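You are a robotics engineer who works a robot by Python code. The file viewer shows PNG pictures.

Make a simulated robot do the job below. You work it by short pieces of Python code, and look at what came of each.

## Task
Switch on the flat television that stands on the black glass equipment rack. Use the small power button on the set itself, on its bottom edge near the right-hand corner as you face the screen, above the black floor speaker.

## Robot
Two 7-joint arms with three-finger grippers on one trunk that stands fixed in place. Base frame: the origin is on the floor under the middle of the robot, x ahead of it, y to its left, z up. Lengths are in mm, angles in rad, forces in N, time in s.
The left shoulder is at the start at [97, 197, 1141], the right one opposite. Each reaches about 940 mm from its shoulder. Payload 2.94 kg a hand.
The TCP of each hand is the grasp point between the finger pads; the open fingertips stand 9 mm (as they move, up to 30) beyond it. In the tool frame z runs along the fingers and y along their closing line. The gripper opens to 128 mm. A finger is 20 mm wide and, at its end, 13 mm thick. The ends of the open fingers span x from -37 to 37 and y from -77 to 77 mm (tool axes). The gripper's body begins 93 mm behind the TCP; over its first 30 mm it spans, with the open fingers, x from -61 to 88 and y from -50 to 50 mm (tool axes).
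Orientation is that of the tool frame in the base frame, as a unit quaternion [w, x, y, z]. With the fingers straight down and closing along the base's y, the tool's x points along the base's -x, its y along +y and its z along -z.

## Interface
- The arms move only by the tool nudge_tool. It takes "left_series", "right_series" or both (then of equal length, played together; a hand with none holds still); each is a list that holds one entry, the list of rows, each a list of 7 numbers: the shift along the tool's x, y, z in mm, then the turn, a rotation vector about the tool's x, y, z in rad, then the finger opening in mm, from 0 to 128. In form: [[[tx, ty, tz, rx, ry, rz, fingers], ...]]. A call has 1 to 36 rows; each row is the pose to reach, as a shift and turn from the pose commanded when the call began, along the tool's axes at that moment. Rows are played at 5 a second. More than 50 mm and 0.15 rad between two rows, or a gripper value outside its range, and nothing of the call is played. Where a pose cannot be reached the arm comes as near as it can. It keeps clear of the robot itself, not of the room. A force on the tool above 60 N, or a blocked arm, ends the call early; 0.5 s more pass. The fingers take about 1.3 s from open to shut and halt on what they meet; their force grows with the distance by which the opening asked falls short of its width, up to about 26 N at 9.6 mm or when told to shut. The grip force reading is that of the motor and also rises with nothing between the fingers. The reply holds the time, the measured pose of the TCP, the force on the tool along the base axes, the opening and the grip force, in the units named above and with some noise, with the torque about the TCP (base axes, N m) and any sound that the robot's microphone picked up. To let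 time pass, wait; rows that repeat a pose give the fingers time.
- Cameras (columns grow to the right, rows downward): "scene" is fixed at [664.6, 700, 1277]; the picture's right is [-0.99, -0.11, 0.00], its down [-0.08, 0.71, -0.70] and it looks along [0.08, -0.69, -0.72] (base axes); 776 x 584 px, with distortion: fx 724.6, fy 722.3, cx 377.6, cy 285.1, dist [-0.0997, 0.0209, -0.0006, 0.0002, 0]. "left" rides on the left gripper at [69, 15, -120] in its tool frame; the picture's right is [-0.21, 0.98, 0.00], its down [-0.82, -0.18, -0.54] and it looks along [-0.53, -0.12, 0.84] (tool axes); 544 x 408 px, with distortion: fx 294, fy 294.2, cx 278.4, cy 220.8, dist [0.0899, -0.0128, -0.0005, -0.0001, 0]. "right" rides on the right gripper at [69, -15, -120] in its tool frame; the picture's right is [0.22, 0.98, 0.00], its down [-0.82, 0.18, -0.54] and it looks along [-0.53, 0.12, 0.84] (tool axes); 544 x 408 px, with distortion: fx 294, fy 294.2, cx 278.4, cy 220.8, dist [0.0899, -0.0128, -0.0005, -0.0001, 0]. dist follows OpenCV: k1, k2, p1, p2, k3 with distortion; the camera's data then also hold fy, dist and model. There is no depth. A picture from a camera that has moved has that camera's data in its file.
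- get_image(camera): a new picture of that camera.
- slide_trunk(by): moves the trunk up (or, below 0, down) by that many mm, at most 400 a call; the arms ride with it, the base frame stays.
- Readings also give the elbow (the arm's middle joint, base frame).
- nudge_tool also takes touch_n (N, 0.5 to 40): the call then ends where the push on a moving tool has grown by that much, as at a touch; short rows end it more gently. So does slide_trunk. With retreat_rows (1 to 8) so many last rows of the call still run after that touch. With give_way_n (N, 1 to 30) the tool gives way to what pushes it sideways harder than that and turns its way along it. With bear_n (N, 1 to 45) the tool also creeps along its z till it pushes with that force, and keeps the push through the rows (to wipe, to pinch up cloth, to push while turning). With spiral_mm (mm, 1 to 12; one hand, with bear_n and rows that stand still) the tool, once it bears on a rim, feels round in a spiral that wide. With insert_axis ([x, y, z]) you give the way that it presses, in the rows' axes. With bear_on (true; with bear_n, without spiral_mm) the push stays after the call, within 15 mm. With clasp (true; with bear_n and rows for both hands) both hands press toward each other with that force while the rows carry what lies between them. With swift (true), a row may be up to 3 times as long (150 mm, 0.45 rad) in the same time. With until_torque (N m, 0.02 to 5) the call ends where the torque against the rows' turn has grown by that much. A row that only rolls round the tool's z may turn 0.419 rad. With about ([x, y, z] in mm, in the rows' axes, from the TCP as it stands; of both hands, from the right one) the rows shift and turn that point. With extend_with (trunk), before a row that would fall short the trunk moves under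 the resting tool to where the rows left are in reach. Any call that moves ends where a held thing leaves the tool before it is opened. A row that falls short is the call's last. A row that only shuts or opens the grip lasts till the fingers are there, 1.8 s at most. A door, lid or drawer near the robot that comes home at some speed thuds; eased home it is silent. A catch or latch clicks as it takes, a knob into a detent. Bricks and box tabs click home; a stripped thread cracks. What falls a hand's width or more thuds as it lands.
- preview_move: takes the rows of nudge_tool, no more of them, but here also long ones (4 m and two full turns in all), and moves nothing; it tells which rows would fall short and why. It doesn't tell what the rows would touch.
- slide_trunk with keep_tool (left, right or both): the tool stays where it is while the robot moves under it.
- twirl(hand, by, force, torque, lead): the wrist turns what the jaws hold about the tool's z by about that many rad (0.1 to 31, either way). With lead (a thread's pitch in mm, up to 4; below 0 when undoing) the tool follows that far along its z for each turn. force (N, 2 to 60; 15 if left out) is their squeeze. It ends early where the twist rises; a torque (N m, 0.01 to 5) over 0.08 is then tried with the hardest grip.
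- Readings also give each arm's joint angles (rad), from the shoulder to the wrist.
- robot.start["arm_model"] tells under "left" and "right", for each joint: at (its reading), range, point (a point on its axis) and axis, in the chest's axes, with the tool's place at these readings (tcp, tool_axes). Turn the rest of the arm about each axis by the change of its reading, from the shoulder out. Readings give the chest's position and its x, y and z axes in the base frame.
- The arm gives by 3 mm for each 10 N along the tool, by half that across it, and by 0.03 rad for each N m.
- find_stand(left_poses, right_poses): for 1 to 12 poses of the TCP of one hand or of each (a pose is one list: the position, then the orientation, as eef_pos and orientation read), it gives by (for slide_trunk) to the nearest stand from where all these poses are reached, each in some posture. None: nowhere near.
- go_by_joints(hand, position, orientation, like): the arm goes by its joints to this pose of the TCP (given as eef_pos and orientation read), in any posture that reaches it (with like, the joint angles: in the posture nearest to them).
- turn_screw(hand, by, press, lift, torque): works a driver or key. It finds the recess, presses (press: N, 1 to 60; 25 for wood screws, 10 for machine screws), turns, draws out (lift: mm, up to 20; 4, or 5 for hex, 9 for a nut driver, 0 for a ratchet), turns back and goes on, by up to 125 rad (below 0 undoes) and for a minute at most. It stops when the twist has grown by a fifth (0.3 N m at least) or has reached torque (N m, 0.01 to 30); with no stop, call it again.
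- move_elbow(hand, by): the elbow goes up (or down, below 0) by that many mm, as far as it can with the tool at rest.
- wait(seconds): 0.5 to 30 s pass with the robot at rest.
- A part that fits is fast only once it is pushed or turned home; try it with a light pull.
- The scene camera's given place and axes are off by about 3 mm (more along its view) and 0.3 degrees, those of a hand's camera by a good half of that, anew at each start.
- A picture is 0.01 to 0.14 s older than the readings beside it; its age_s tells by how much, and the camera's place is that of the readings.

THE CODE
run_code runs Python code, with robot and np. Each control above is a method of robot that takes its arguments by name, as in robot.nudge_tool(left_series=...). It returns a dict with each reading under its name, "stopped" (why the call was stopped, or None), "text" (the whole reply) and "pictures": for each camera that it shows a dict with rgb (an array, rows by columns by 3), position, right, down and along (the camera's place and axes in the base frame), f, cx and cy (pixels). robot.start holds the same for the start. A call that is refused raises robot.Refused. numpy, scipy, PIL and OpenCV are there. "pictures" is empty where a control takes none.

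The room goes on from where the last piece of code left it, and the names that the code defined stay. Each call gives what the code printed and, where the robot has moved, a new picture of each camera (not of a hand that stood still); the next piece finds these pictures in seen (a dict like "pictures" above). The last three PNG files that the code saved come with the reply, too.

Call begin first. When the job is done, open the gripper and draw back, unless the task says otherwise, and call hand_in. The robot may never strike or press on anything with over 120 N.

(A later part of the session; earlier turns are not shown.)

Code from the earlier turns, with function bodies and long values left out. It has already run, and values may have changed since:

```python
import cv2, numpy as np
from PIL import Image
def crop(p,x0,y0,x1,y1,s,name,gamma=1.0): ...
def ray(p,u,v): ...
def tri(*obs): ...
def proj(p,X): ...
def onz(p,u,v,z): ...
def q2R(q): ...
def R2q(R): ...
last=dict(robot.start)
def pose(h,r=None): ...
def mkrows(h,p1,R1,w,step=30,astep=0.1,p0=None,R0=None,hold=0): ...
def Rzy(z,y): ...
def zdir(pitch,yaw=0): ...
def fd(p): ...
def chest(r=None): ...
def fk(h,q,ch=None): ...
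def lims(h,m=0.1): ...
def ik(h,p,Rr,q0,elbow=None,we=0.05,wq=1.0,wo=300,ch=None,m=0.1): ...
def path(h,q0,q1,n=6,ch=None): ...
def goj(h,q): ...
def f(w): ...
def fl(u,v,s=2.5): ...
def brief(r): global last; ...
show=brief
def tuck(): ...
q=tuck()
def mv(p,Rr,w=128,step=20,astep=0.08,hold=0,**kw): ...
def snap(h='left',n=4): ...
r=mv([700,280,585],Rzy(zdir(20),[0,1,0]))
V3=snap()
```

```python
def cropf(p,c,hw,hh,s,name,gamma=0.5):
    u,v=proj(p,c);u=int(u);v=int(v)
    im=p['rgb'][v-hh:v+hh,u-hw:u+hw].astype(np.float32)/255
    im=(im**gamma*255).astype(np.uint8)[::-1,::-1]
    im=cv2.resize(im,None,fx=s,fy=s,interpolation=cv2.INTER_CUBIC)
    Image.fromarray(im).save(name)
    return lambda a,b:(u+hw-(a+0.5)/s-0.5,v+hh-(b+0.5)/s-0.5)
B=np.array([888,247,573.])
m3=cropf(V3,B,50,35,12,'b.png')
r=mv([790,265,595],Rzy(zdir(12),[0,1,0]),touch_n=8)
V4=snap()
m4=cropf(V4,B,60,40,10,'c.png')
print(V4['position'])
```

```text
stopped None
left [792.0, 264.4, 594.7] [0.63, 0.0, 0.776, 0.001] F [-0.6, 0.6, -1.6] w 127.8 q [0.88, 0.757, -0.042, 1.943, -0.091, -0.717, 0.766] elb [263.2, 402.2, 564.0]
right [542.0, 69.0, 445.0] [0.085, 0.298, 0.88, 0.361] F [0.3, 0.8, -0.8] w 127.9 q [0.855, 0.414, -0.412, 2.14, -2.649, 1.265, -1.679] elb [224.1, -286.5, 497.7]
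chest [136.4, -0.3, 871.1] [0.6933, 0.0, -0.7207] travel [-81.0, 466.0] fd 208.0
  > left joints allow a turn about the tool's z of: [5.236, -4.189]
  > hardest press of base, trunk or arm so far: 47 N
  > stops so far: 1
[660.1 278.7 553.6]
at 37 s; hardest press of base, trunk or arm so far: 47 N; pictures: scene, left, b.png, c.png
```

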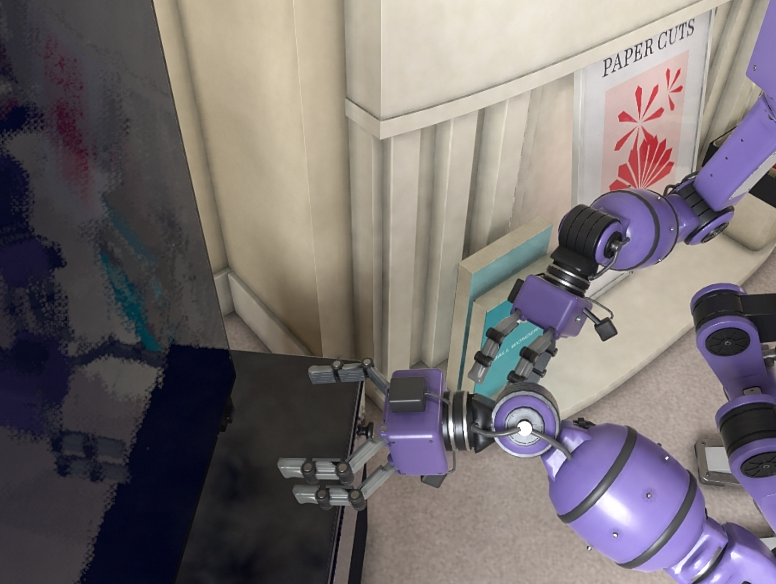

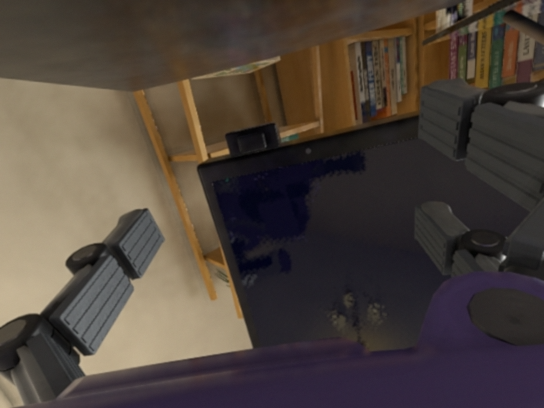

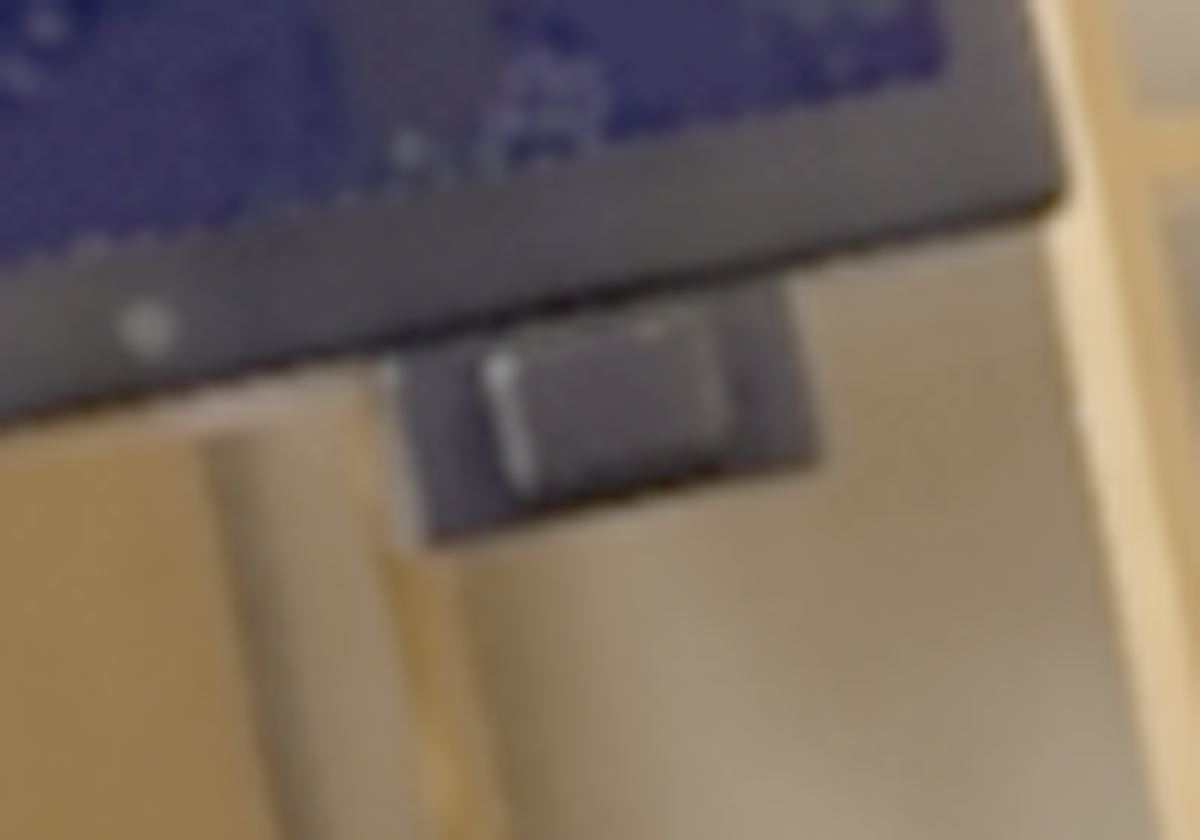

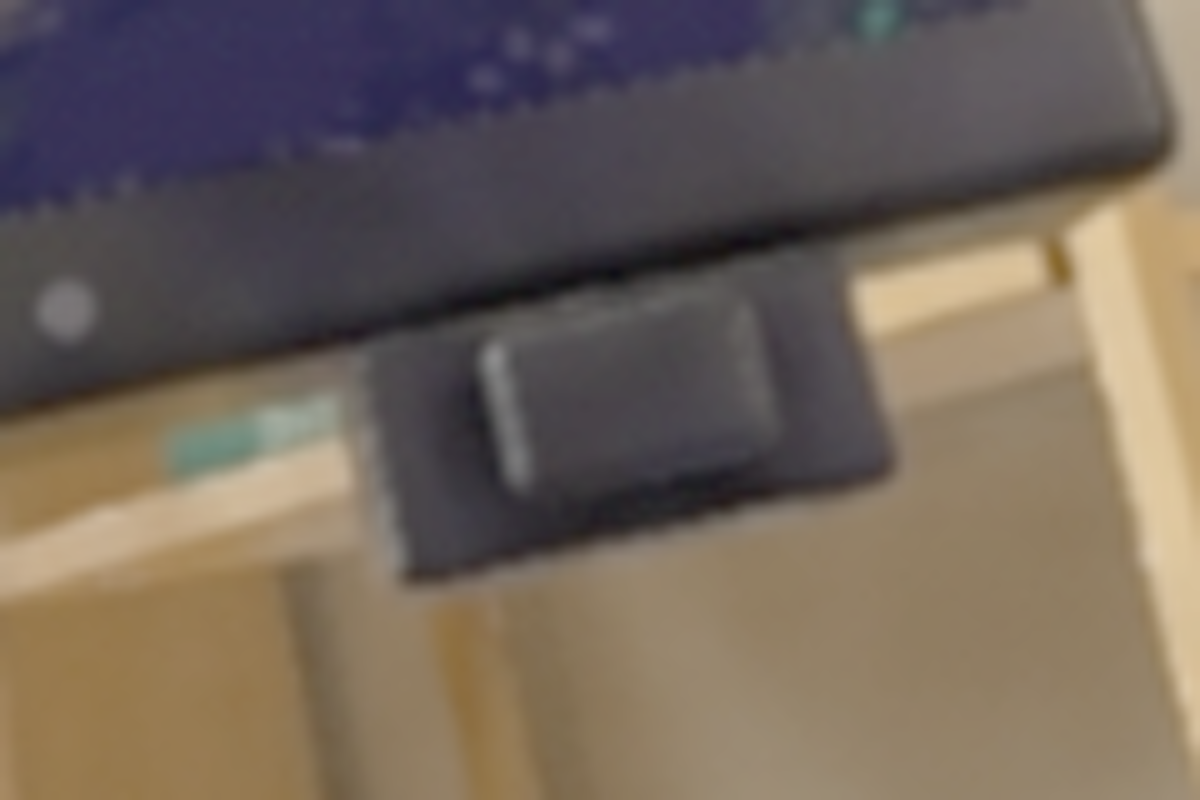

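```python
S0=robot.start['pictures']['scene'];L0=robot.start['pictures']['left']
led=tri((V4,*m4(66,312)),(V3,*m3(148,328)),(S0,160+348/6,320+695/6),(L0,170+513/6,270+366/6));print('led',led)
print('led hand only',tri((V4,*m4(66,312)),(V3,*m3(148,328)),(L0,170+513/6-.4,270+366/6-.4)))
print('corner',tri((V4,*m4(1172,160)),(V3,*m3(1062,205)),(S0,160+455/6,320+335/6),(L0,170+222/6,270+405/6)))
def onx(p,u,v,x):
    o,d=ray(p,u,v);return (o+d*(x-o[0])/d[0]).round(1)
for x in (884,888,892):
    print(x,'btn centre',onx(V4,*m4(632,388),x),onx(V3,*m3(612,398),x))
for uv in [(482,342),(745,280),(780,440),(518,497)]: print('btn corner',onx(V4,*m4(*uv),886))
for uv in [(362,345),(845,250),(897,470),(400,585)]: print('housing corner',onx(V4,*m4(*uv),891))
print('btn tri',tri((V4,*m4(632,388)),(V3,*m3(612,398)),(S0,160+422/6,320+555/6),(L0,170+395/6,270+338/6)))
print('spk back right',tri((V4,130,91),(V3,165,137),(L0,170+148/6,270+502/6)))
rows=[[0,0,0,0,0,0,0]]*3
r=robot.nudge_tool(left_series=[rows]);show(r)
```

```text
led (array([890.5, 284.9, 587.7]), [1.0, 0.8, 0.5, 0.7])
led hand only (array([890.4, 284.7, 587.5]), [0.8, 0.9, 0.1])
corner (array([893.2, 196.6, 582.4]), [1.5, 0.8, 1.0, 1.4])
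884 btn centre [884.  244.5 571.8] [884.  244.9 573.5]
888 btn centre [888.  243.9 572.1] [888.  244.3 573.6]
892 btn centre [892.  243.3 572.5] [892.  243.7 573.7]
btn corner [886.  254.4 577.5]
btn corner [886.  233.8 577.9]
btn corner [886.  234.3 566.2]
btn corner [886.  254.3 566.3]
housing corner [891.  262.9 579.7]
housing corner [891.  224.6 579. ]
housing corner [891.  225.2 562.6]
housing corner [891.  263.8 562.4]
btn tri (array([889.2, 245. , 573. ]), [1.5, 1.0, 1.7, 3.7])
spk back right (array([1049.9,   89.7,  498.3]), [1.4, 4.2, 3.2])
stopped None
left [791.7, 264.5, 595.1] [0.631, 0.0, 0.776, 0.001] F [0.3, -0.7, 0.6] w 0.1 q [0.878, 0.757, -0.04, 1.944, -0.091, -0.717, 0.766] elb [263.2, 402.2, 564.0]
right [541.9, 69.0, 445.0] [0.085, 0.298, 0.88, 0.361] F [-0.1, -1.2, 0.2] w 127.9 q [0.855, 0.414, -0.412, 2.14, -2.649, 1.265, -1.679] elb [224.1, -286.5, 497.7]
chest [136.3, -0.3, 871.1] [0.6933, 0.0, -0.7206] travel [-81.0, 466.0] fd 208.0
  > left_mean force: [-0.03, 0.08, -0.09]
  > right_mean force: [-0.01, -0.01, -0.02]
  > left joints allow a turn about the tool's z of: [5.236, -4.189]
  > hardest press of base, trunk or arm so far: 47 N
  > stops so far: 1
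at 42 s; hardest press of base, trunk or arm so far: 47 N; pictures: scene, left
```

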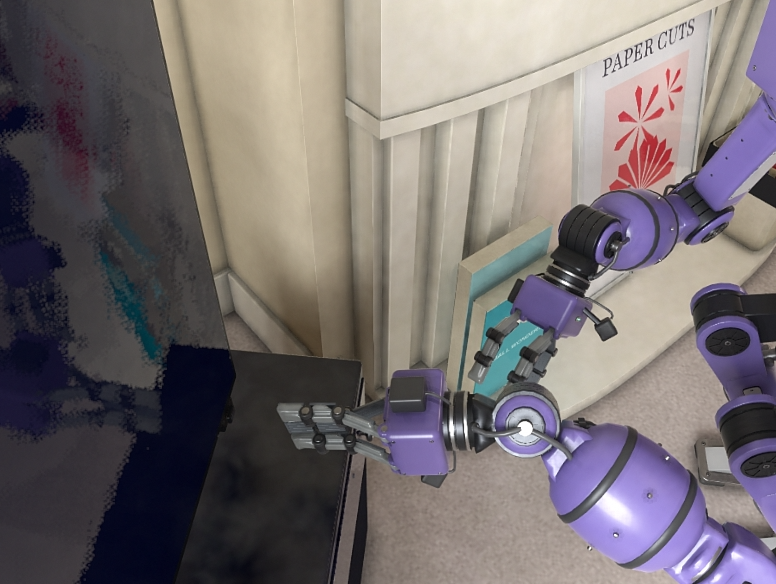

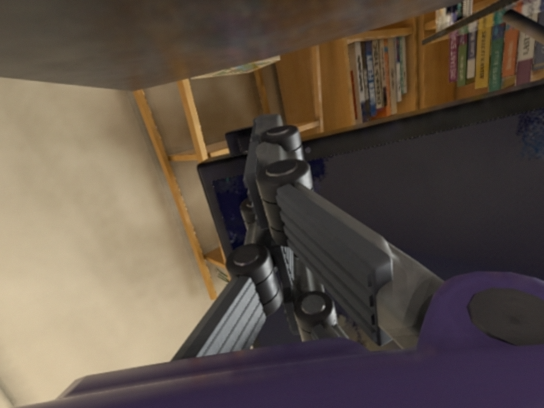

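```python
Rp=Rzy(zdir(12),[0,0,-1]);print(Rp.as_matrix().round(2))
r=mv([790,244,595],Rp,w=16,astep=0.12)
V5=snap();S5=snap('scene')
Image.fromarray(cv2.resize(((V5['rgb']/255.)**0.6*255).astype(np.uint8),None,fx=2.5,fy=2.5,interpolation=cv2.INTER_CUBIC)).save('a.png')
crop(S5,200,340,400,490,6,'b.png',0.6)
```

```text
[[-0.   -0.21  0.98]
 [-1.   -0.   -0.  ]
 [ 0.   -0.98 -0.21]]
stopped None
left [790.0, 243.8, 595.5] [-0.442, 0.551, -0.55, 0.445] F [-0.4, -0.3, 0.2] w 15.9 q [0.983, 0.15, 0.37, 1.965, 0.175, -0.782, 1.422] elb [256.0, 207.6, 494.1]
right [541.9, 69.0, 445.1] [0.085, 0.298, 0.88, 0.361] F [-0.5, -0.9, -0.2] w 127.9 q [0.855, 0.415, -0.412, 2.14, -2.649, 1.265, -1.679] elb [224.1, -286.5, 497.7]
chest [136.2, -0.3, 871.4] [0.6935, 0.0, -0.7205] travel [-81.0, 466.0] fd 208.0
  > left joints allow a turn about the tool's z of: [6.283, -2.618]
  > hardest press of base, trunk or arm so far: 47 N
  > stops so far: 1
at 48 s; hardest press of base, trunk or arm so far: 47 N; pictures: scene, left, a.png, b.png
```

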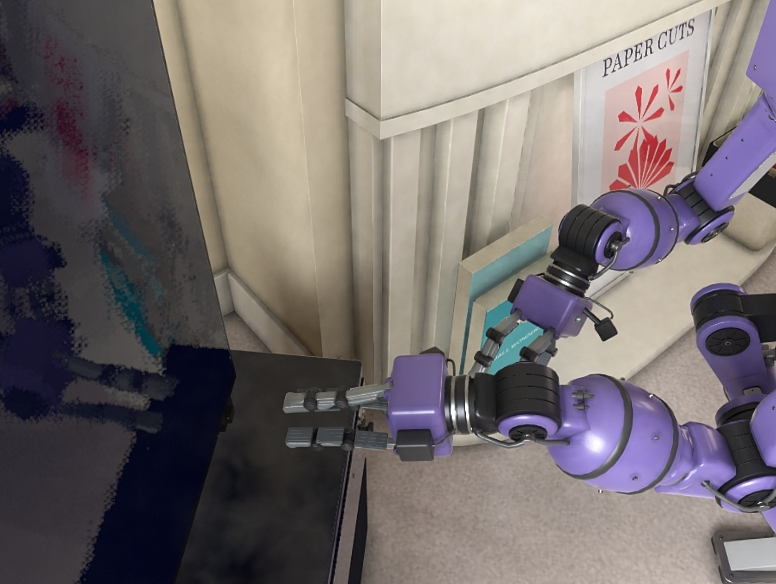

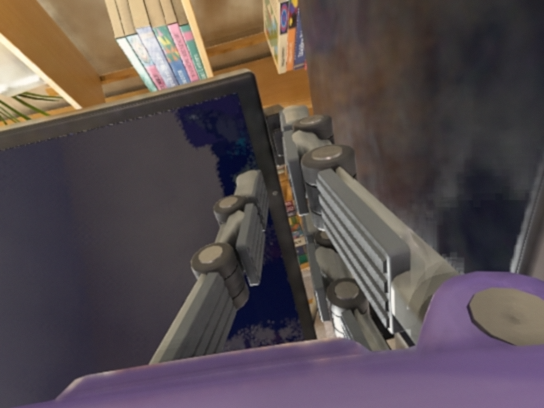

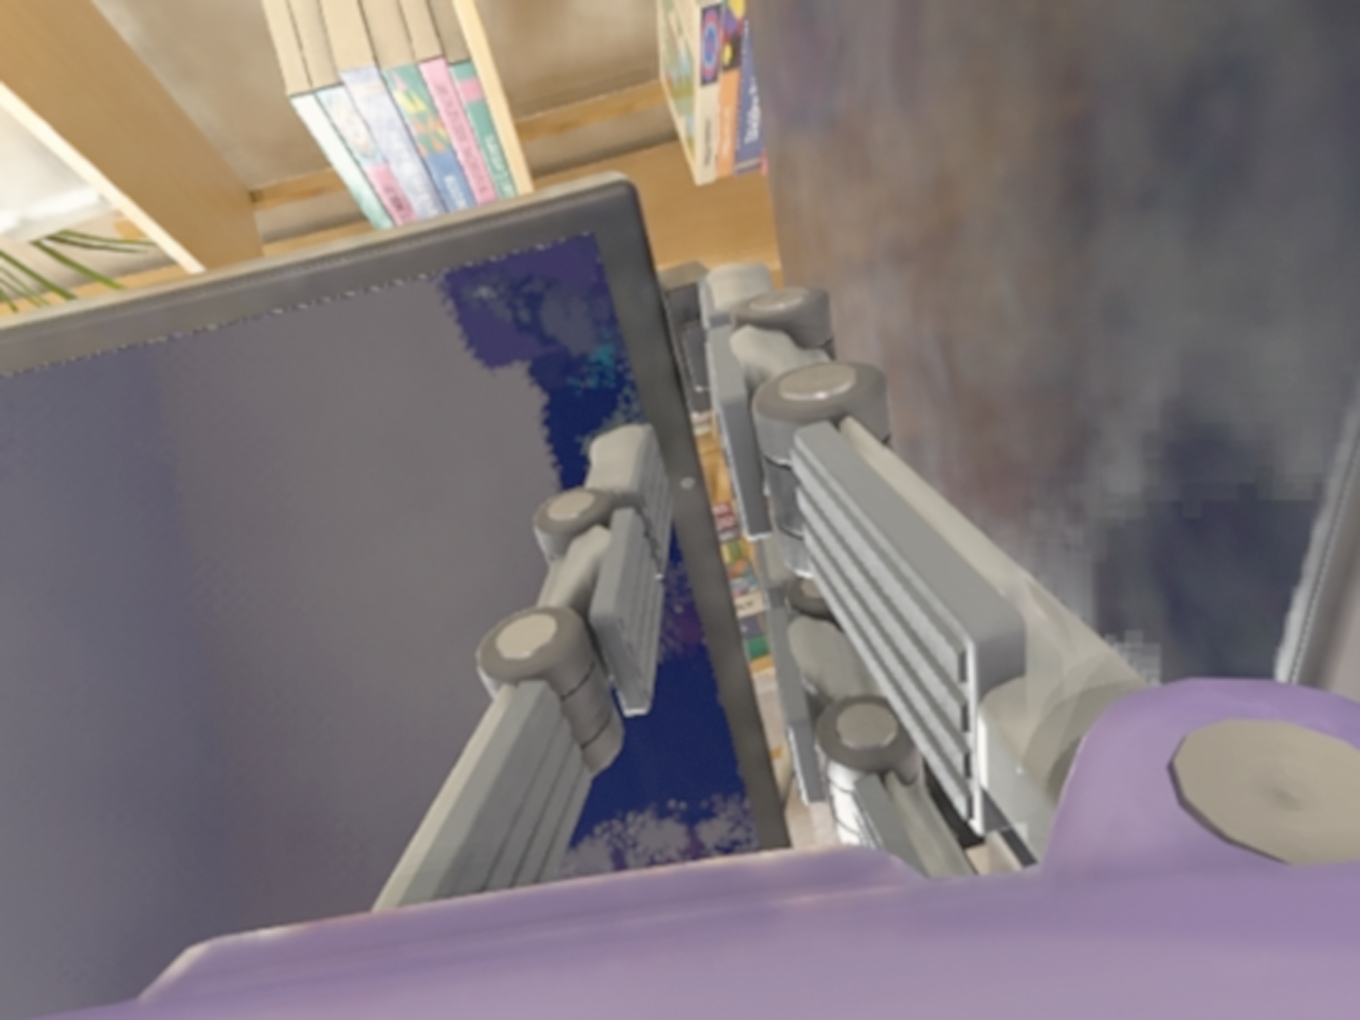

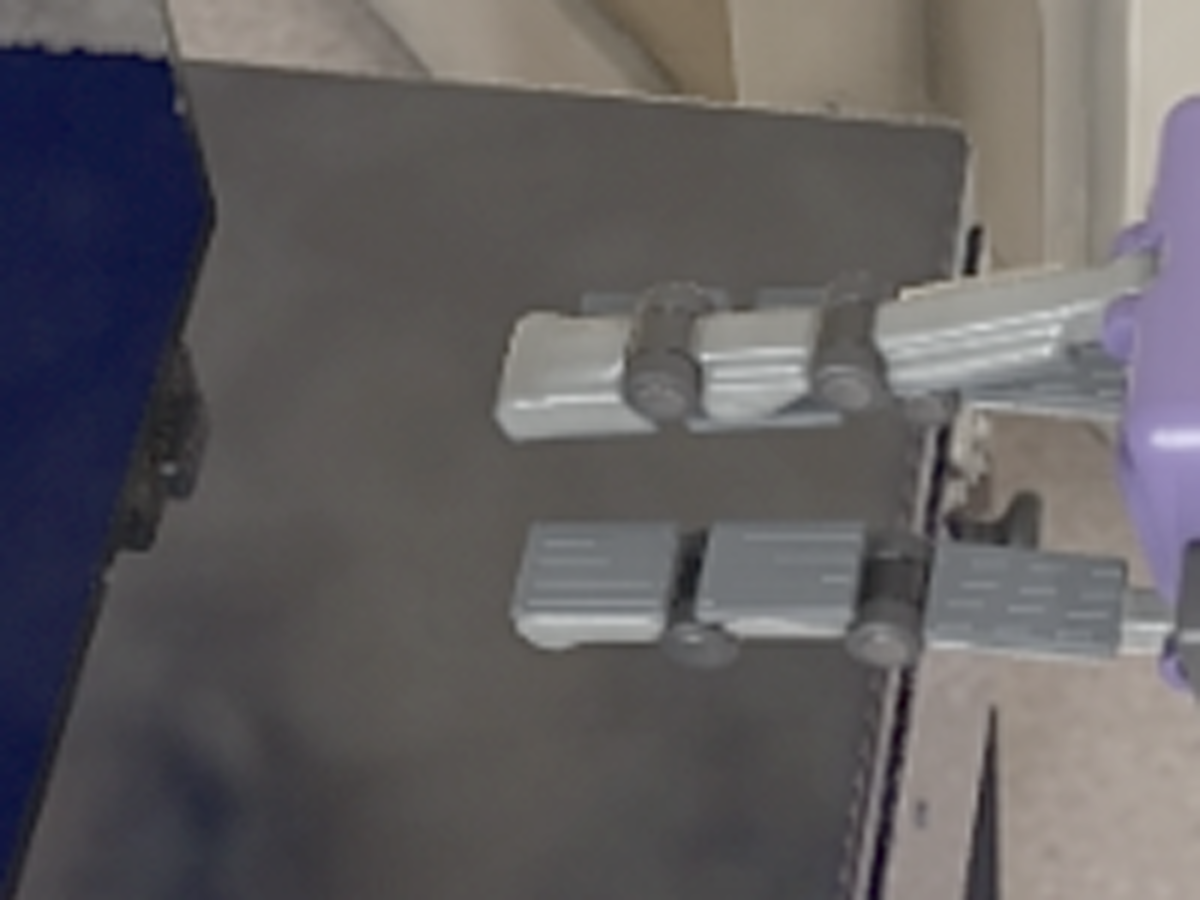

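```python
def overlay(p,pts,box,s,name,gamma=0.55):
    x0,y0,x1,y1=box
    im=((p['rgb'][y0:y1,x0:x1]/255.)**gamma*255).astype(np.uint8)
    im=cv2.resize(im,None,fx=s,fy=s,interpolation=cv2.INTER_CUBIC)
    for poly,col in pts:
        uv=np.array([proj(p,X) for X in poly]);uv=((uv-[x0,y0]+0.5)*s-0.5).round().astype(np.int32)
        if len(uv)==1: cv2.circle(im,tuple(int(a) for a in uv[0]),3,col,-1)
        else: cv2.polylines(im,[uv],True,col,1,cv2.LINE_AA)
    Image.fromarray(im).save(name)
def tipface(z,w=16):
    p,Rr=pose('left');return [p+Rr.apply(v) for v in ([10,-w/2,z],[-10,-w/2,z],[-10,-w/2-13,z],[10,-w/2-13,z])]
btn=[[886,254.4,577.8],[886,234,577.8],[886,234,566.3],[886,254.4,566.3]]
items=[(tipface(20),(255,0,0)),(tipface(30),(0,255,0)),(btn,(255,255,0)),([[890.4,284.8,587.5]],(255,0,255))]
overlay(V5,items,(215,90,335,220),8,'a.png')
overlay(S5,items,(205,370,335,460),9,'b.png')
```

```text
at 48 s; hardest press of base, trunk or arm so far: 47 N; pictures: a.png, b.png
```

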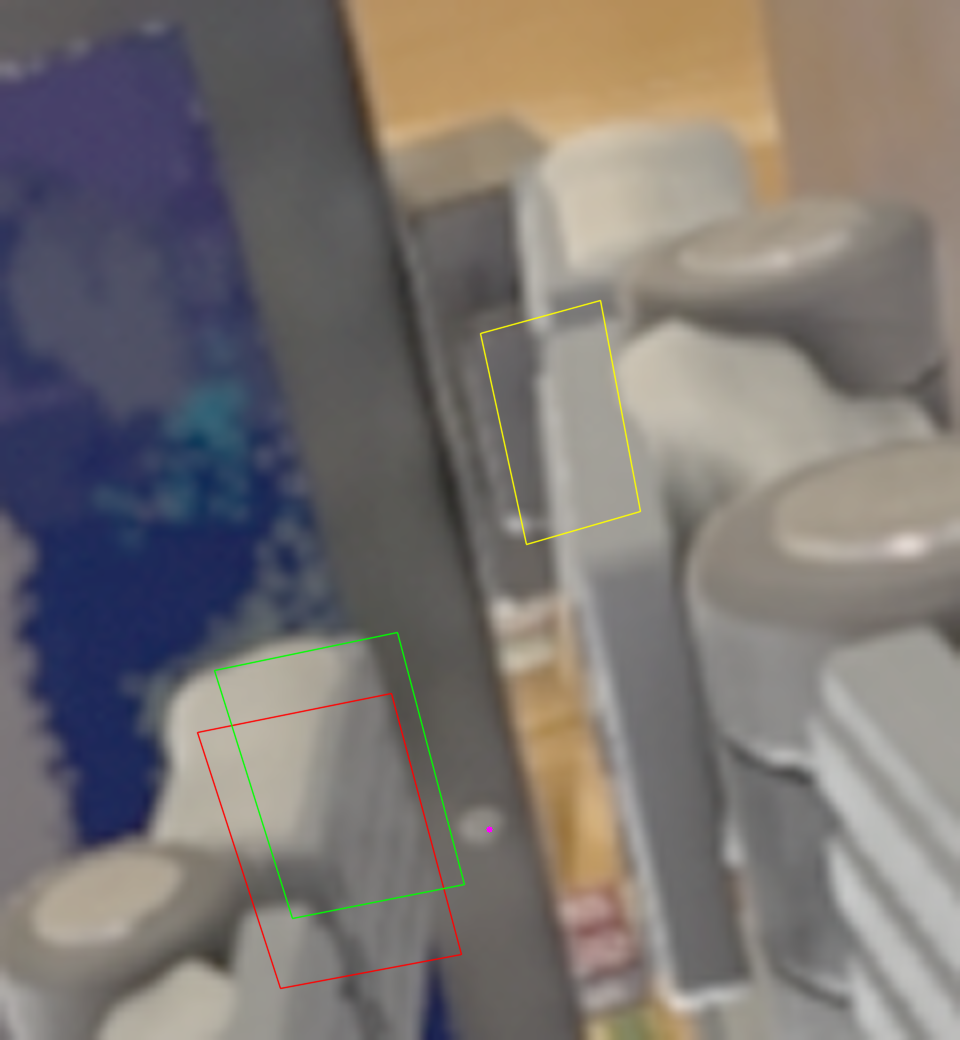

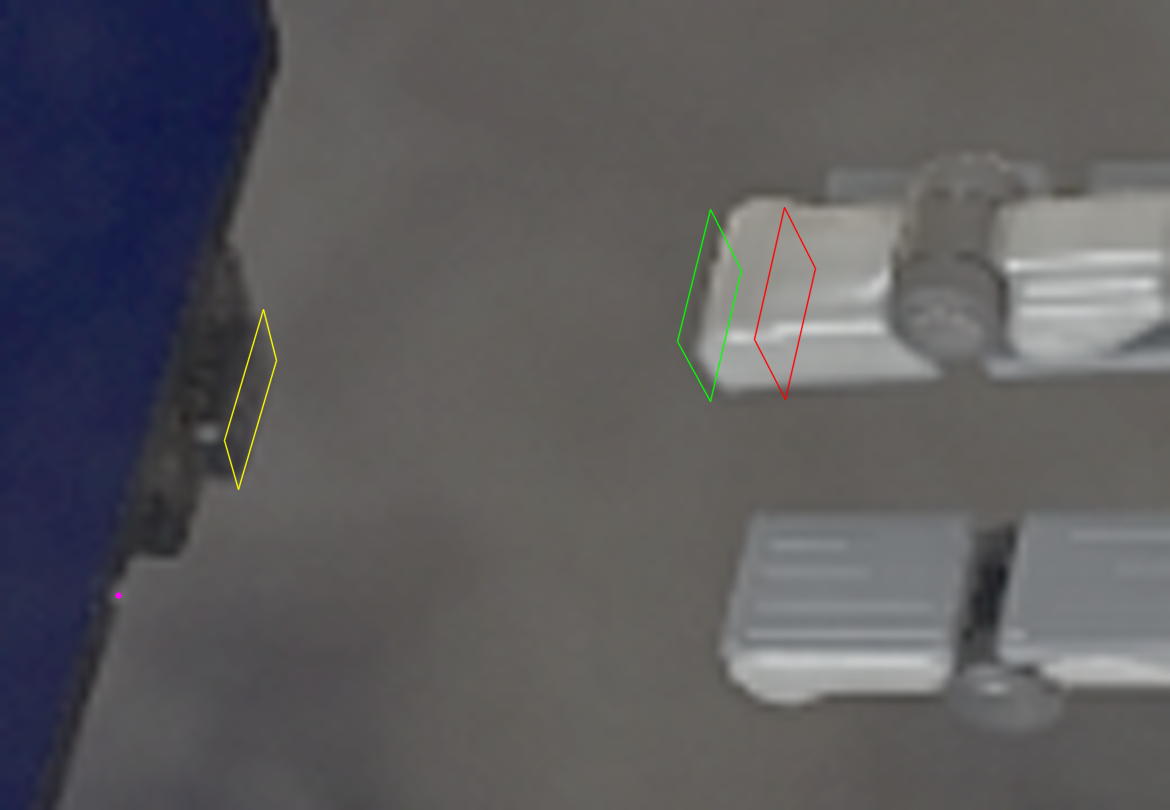

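```python
r=robot.move_elbow(hand='left',by=60);show(r)
TIP=np.array([0,-18,29.])
def tcp_for(tip): return np.array(tip,float)-Rp.apply(TIP)
print(tcp_for([873,244,570.5]))
r=mv(tcp_for([850,244,570.5]),Rp,w=16,step=10,touch_n=5)
if r['stopped'] is None: r=mv(tcp_for([873,244,570.5]),Rp,w=16,step=5,touch_n=3,hold=2)
def look():
    global V6,S6
    V6=snap();S6=snap('scene')
    p,Rr=pose('left');print('tip',(p+Rr.apply(TIP)).round(1))
    tf=[p+Rr.apply(v) for v in ([10,-10,29],[-10,-10,29],[-10,-24,29],[10,-24,29])]
    b=np.array(btn,float);b[:,0]=888.5
    items=[(tf,(0,255,0)),(b,(255,255,0)),([[890.4,284.8,587.5]],(255,0,255))]
    overlay(V6,items,(200,110,320,250),8,'a.png')
    overlay(S6,items,(200,375,300,465),10,'b.png')
look()
```

```text
stopped None
left [789.7, 244.1, 595.1] [-0.445, 0.55, -0.55, 0.444] F [0.2, 0.7, 0.6] w 15.9 q [0.899, 0.709, -0.058, 1.96, -0.117, -0.757, 2.314] elb [266.9, 387.2, 550.5]
right [541.8, 69.3, 444.9] [0.085, 0.298, 0.88, 0.361] F [0.3, 0.2, 0.4] w 127.9 q [0.855, 0.415, -0.412, 2.14, -2.649, 1.264, -1.679] elb [224.7, -289.5, 503.4]
chest [136.2, -0.3, 871.3] [0.6935, -0.0001, -0.7205] travel [-81.0, 466.0] fd 205.0
  > hardest press of base, trunk or arm so far: 47 N
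  > stops so far: 1
[840.89130914 244.         558.92278222]
stopped None
left [817.4, 243.6, 558.6] [0.443, -0.549, 0.552, -0.445] F [-0.4, -0.5, 0.1] w 15.9 q [0.942, 0.661, -0.079, 1.803, -0.161, -0.644, 2.318] elb [277.7, 367.9, 545.0]
right [542.0, 69.5, 445.1] [0.085, 0.298, 0.88, 0.361] F [-0.2, 0.1, 1.1] w 127.9 q [0.855, 0.415, -0.412, 2.138, -2.649, 1.264, -1.679] elb [224.9, -289.3, 498.8]
chest [135.6, 0.4, 870.5] [0.6937, 0.0, -0.7202] travel [-81.0, 466.0] fd 205.0
  > left joints allow a turn about the tool's z of: [6.283, -2.443]
  > hardest press of base, trunk or arm so far: 47 N
  > stops so far: 1
stopped None
left [843.3, 242.6, 560.6] [0.446, -0.548, 0.549, -0.446] F [0.0, -0.6, -0.6] w 15.9 q [1.0, 0.66, -0.089, 1.724, -0.161, -0.613, 2.318] elb [297.4, 362.0, 551.1]
right [542.0, 69.5, 445.1] [0.085, 0.298, 0.88, 0.361] F [0.1, 0.7, -0.3] w 127.9 q [0.855, 0.415, -0.412, 2.138, -2.649, 1.264, -1.679] elb [224.9, -289.3, 498.8]
chest [135.7, 0.4, 870.2] [0.6936, 0.0, -0.7204] travel [-81.0, 466.0] fd 205.0
  > left_mean force: [0.28, 0.18, 0.03]
  > right_mean force: [-0.34, -0.27, -0.29]
  > left joints allow a turn about the tool's z of: [6.283, -2.443]
  > hardest press of base, trunk or arm so far: 47 N
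  > stops so far: 1
tip [875.4 242.6 572.3]
at 53 s; hardest press of base, trunk or arm so far: 47 N; pictures: scene, left, a.png, b.png
```

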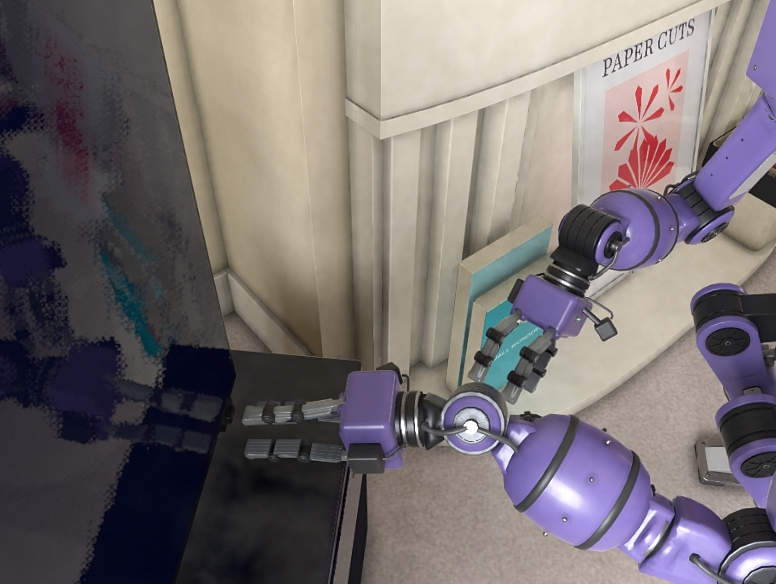

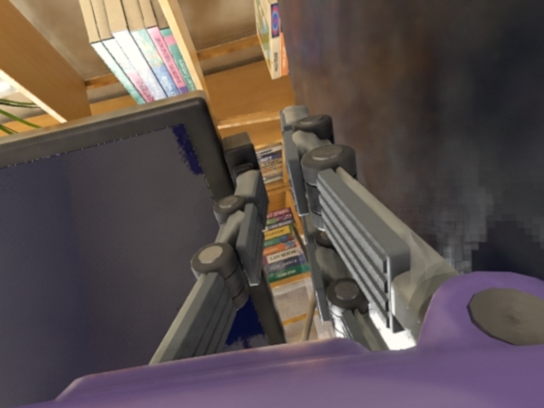

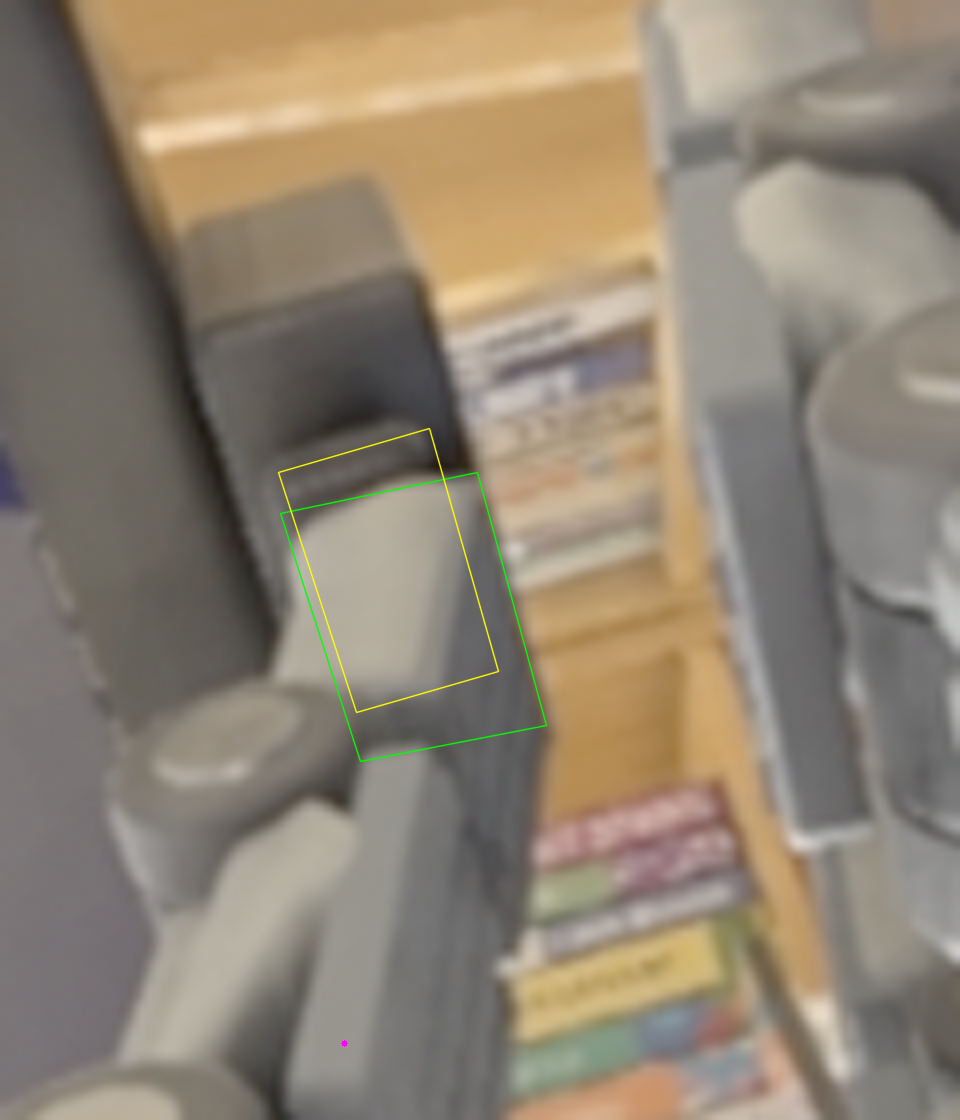

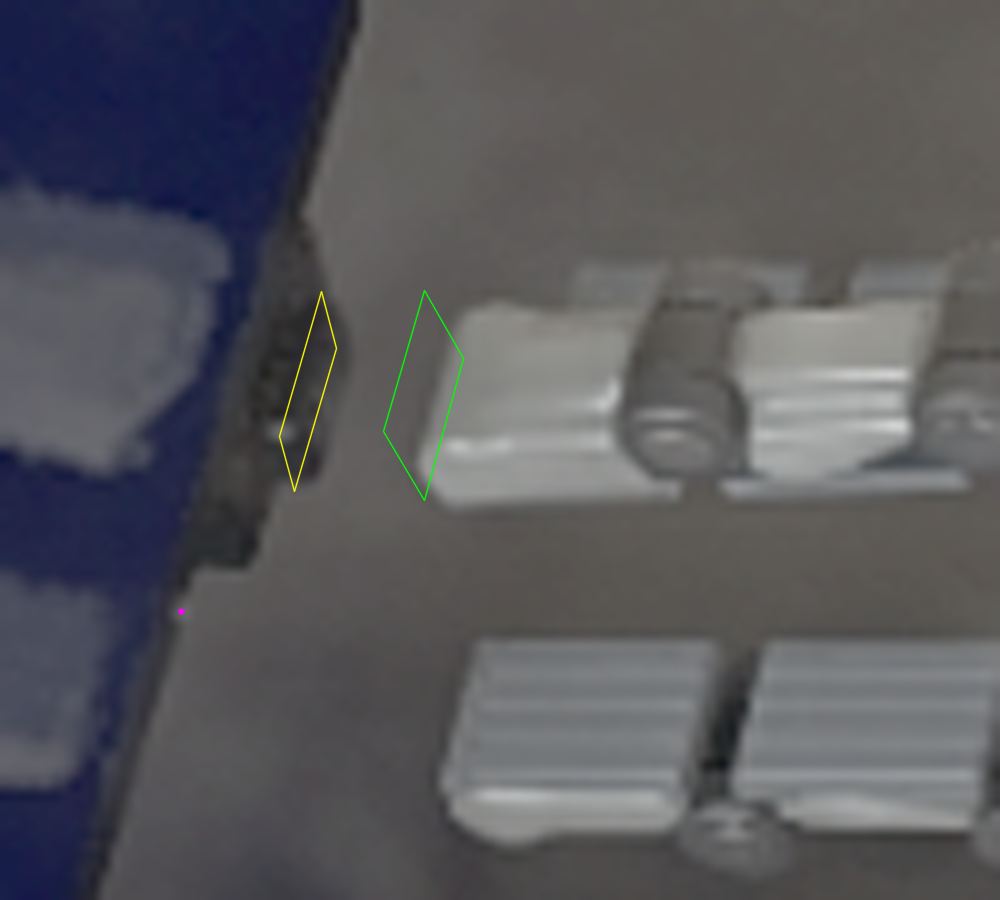

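```python
p,Rr=pose('left')
def row(d,w=16): return [*Rr.inv().apply(d).tolist(),0,0,0,w]
rows=[row([2,0.5,-0.5]),row([4,1,-1]),row([6,1,-1])]+[row([x,1,-1]) for x in range(7,23)]+[row([16,1,-1]),row([8,1,-1])]
r=robot.nudge_tool(left_series=[rows],touch_n=6,retreat_rows=2);show(r)
print(r['text'])
r=robot.wait(seconds=2);show(r)
look()
```

```text
stopped None
left [843.6, 244.5, 558.9] [0.446, -0.548, 0.549, -0.446] F [0.4, 0.0, -0.6] w 15.9 q [1.004, 0.651, -0.08, 1.714, -0.154, -0.604, 2.3] elb [297.4, 359.2, 548.0]
right [542.0, 69.4, 445.0] [0.085, 0.298, 0.88, 0.361] F [-0.5, 0.0, 0.2] w 127.9 q [0.855, 0.415, -0.412, 2.138, -2.649, 1.264, -1.679] elb [226.7, -288.0, 503.2]
chest [135.7, 0.4, 870.2] [0.6935, 0.0, -0.7204] travel [-81.0, 466.0] fd 205.0
  > left joints allow a turn about the tool's z of: [6.283, -2.443]
  > a touch in row 17; it went on from row 20
  > heard: click
  > hardest press of base, trunk or arm so far: 47 N
  > stops so far: 1
time_s: 58.0
left_eef_pos: [843.6, 244.5, 558.9]
left_orientation: [0.446, -0.548, 0.549, -0.446]
left_wrist_force: [0.4, 0.0, -0.6]
left_torque: [-0.01, 0.0, -0.01]
left_width: 15.9
left_grip_force: 0.1
left_joint angles: [1.004, 0.651, -0.08, 1.714, -0.154, -0.604, 2.3]
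left_elbow: [297.4, 359.2, 548.0]
right_eef_pos: [542.0, 69.4, 445.0]
right_orientation: [0.085, 0.298, 0.88, 0.361]
right_wrist_force: [-0.5, 0.0, 0.2]
right_torque: [0.02, -0.02, 0.02]
right_width: 127.9
right_grip_force: 0.0
right_joint angles: [0.855, 0.415, -0.412, 2.138, -2.649, 1.264, -1.679]
right_elbow: [226.7, -288.0, 503.2]
left joints allow a turn about the tool's z of: [6.283, -2.443]
a touch in row 17; it went on from row 20
trunk travel left (down, up): [-81.0, 466.0]
chest position: [135.7, 0.4, 870.2]
chest axes: [[0.6935, 0.0, -0.7204], [0.0, 1.0, 0.0], [0.7204, 0.0, 0.6935]]
heard: click
hardest press of base, trunk or arm so far: 47 N
stops so far: 1
stopped None
left [843.5, 244.9, 559.2] [0.446, -0.548, 0.549, -0.446] F [0.0, 0.1, -0.5] w 15.9 q [1.004, 0.651, -0.08, 1.714, -0.154, -0.604, 2.3] elb [297.1, 362.1, 551.0]
right [542.0, 69.5, 445.1] [0.085, 0.298, 0.88, 0.361] F [0.5, 0.7, 0.4] w 127.9 q [0.855, 0.415, -0.412, 2.138, -2.649, 1.264, -1.679] elb [226.3, -290.0, 500.7]
chest [135.7, 0.4, 870.2] [0.6936, 0.0, -0.7204] travel [-81.0, 466.0] fd 204.0
  > left_mean force: [0.04, 0.16, -0.18]
  > right_mean force: [-0.02, 0.08, 0.07]
  > hardest press of base, trunk or arm so far: 47 N
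  > stops so far: 1
tip [875.6 244.9 570.9]
at 60 s; hardest press of base, trunk or arm so far: 47 N; pictures: scene, a.png, b.png
```

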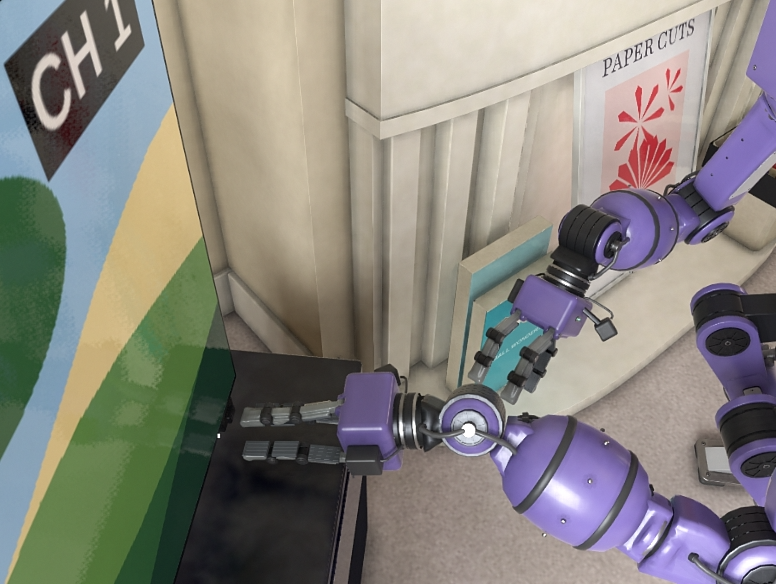

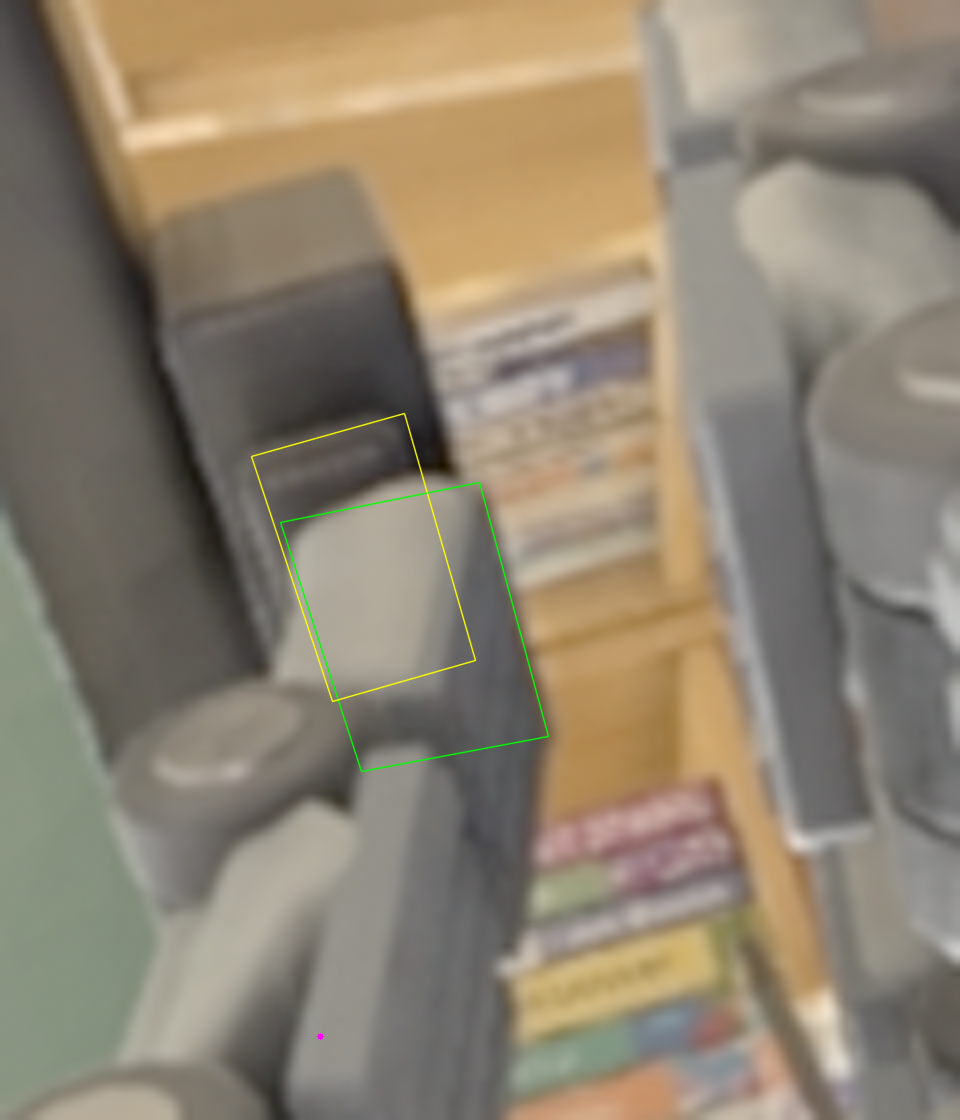

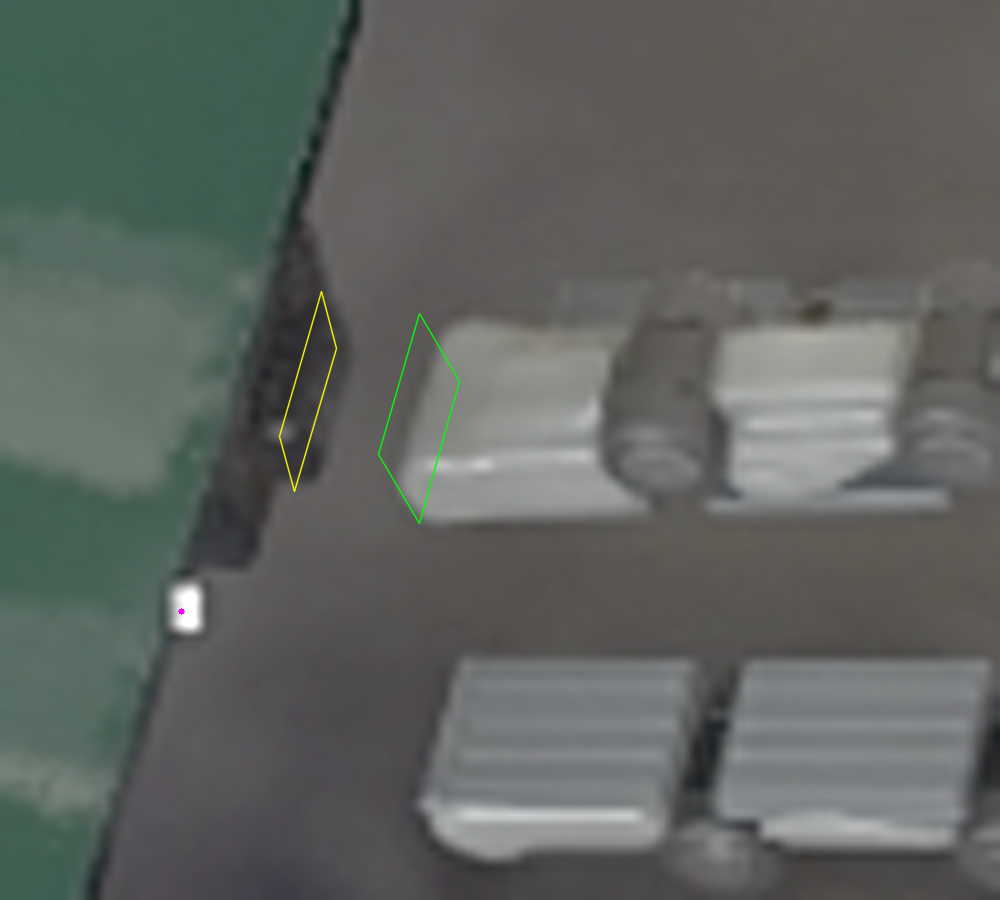

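```python
r=mv([790,250,585],Rp,w=16,step=15)
if r and r['stopped'] is None: r=mv([690,300,650],Rzy(zdir(20),[0,0,-1]),w=16,step=20)
if r and r['stopped'] is None:
    r=robot.nudge_tool(left_series=[[[0,0,0,0,0,0,128]]*2]);show(r)
r=robot.wait(seconds=8);show(r)
```

```text
stopped None
left [790.8, 249.1, 584.1] [-0.445, 0.55, -0.547, 0.447] F [-0.1, -0.1, 0.3] w 15.9 q [0.881, 0.681, -0.037, 1.936, -0.122, -0.714, 2.295] elb [259.5, 379.2, 546.8]
right [542.0, 69.4, 445.2] [0.085, 0.298, 0.879, 0.363] F [-0.3, -0.1, 0.3] w 127.9 q [0.855, 0.415, -0.412, 2.14, -2.648, 1.264, -1.679] elb [228.6, -290.0, 501.4]
chest [135.3, 0.0, 869.4] [0.6934, 0.0, -0.7205] travel [-81.0, 466.0] fd 203.0
  > left joints allow a turn about the tool's z of: [6.283, -2.618]
  > hardest press of base, trunk or arm so far: 47 N
  > stops so far: 1
stopped None
left [688.8, 299.5, 650.1] [0.405, -0.58, 0.58, -0.404] F [-0.6, 1.1, -1.7] w 15.9 q [0.649, 0.951, 0.171, 2.309, 0.227, -1.004, 2.307] elb [202.0, 473.6, 613.2]
right [542.1, 69.3, 444.9] [0.085, 0.298, 0.88, 0.361] F [-0.2, -0.2, -0.4] w 127.9 q [0.855, 0.415, -0.412, 2.138, -2.648, 1.264, -1.679] elb [228.6, -290.0, 501.4]
chest [135.5, 0.0, 869.7] [0.6934, 0.0, -0.7206] travel [-81.0, 466.0] fd 203.0
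  > left joints allow a turn about the tool's z of: [6.283, -2.443]
  > hardest press of base, trunk or arm so far: 47 N
  > stops so far: 1
stopped None
left [688.8, 299.5, 650.4] [-0.405, 0.58, -0.58, 0.404] F [0.5, 0.0, -0.5] w 127.9 q [0.649, 0.949, 0.171, 2.309, 0.227, -1.005, 2.307] elb [202.0, 473.6, 613.2]
right [542.0, 69.5, 445.1] [0.086, 0.299, 0.879, 0.362] F [-1.0, -0.3, 1.0] w 127.9 q [0.855, 0.415, -0.412, 2.138, -2.649, 1.264, -1.679] elb [228.6, -290.0, 501.4]
chest [135.3, 0.0, 869.7] [0.6935, 0.0, -0.7204] travel [-81.0, 466.0] fd 203.0
  > left_mean force: [0.07, 0.17, 0.12]
  > right_mean force: [0.07, 0.13, 0.2]
  > left joints allow a turn about the tool's z of: [6.283, -2.443]
  > hardest press of base, trunk or arm so far: 47 N
  > stops so far: 1
stopped None
left [688.8, 299.4, 650.4] [-0.405, 0.58, -0.58, 0.404] F [-0.3, -0.3, -0.4] w 127.9 q [0.649, 0.951, 0.171, 2.309, 0.227, -1.005, 2.307] elb [202.0, 473.6, 613.2]
right [542.0, 69.4, 445.1] [0.085, 0.299, 0.879, 0.362] F [0.2, 0.6, -0.1] w 127.9 q [0.855, 0.415, -0.412, 2.138, -2.649, 1.264, -1.679] elb [228.6, -290.0, 501.4]
chest [135.3, 0.0, 869.7] [0.6935, 0.0, -0.7204] travel [-81.0, 466.0] fd 203.0
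  > left_mean force: [0.02, 0.02, -0.08]
  > right_mean force: [0.03, -0.05, 0.0]
  > hardest press of base, trunk or arm so far: 47 N
  > stops so far: 1
at 73 s; hardest press of base, trunk or arm so far: 47 N; pictures: scene, left
```

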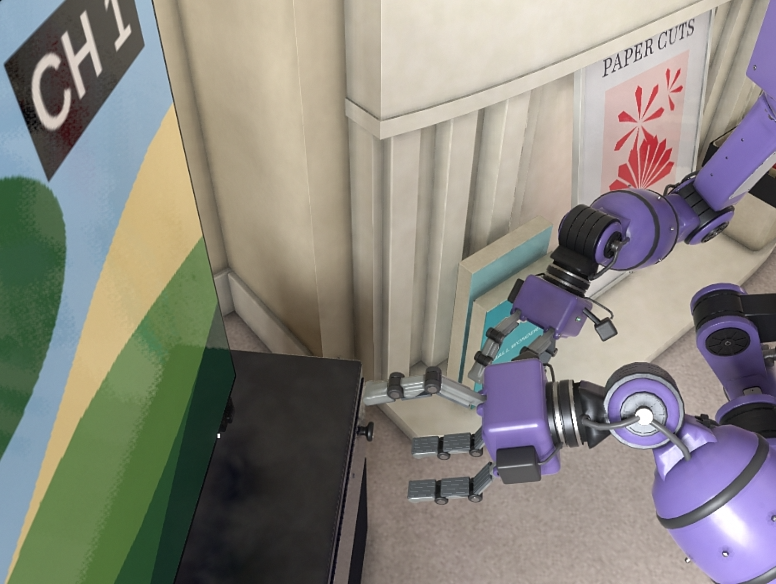

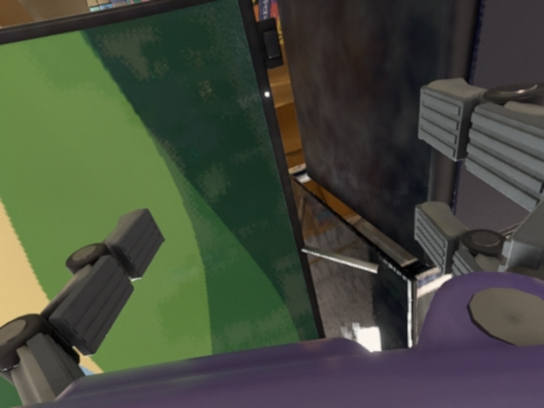

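Request:
hand_in()

```text
Handed in.
```

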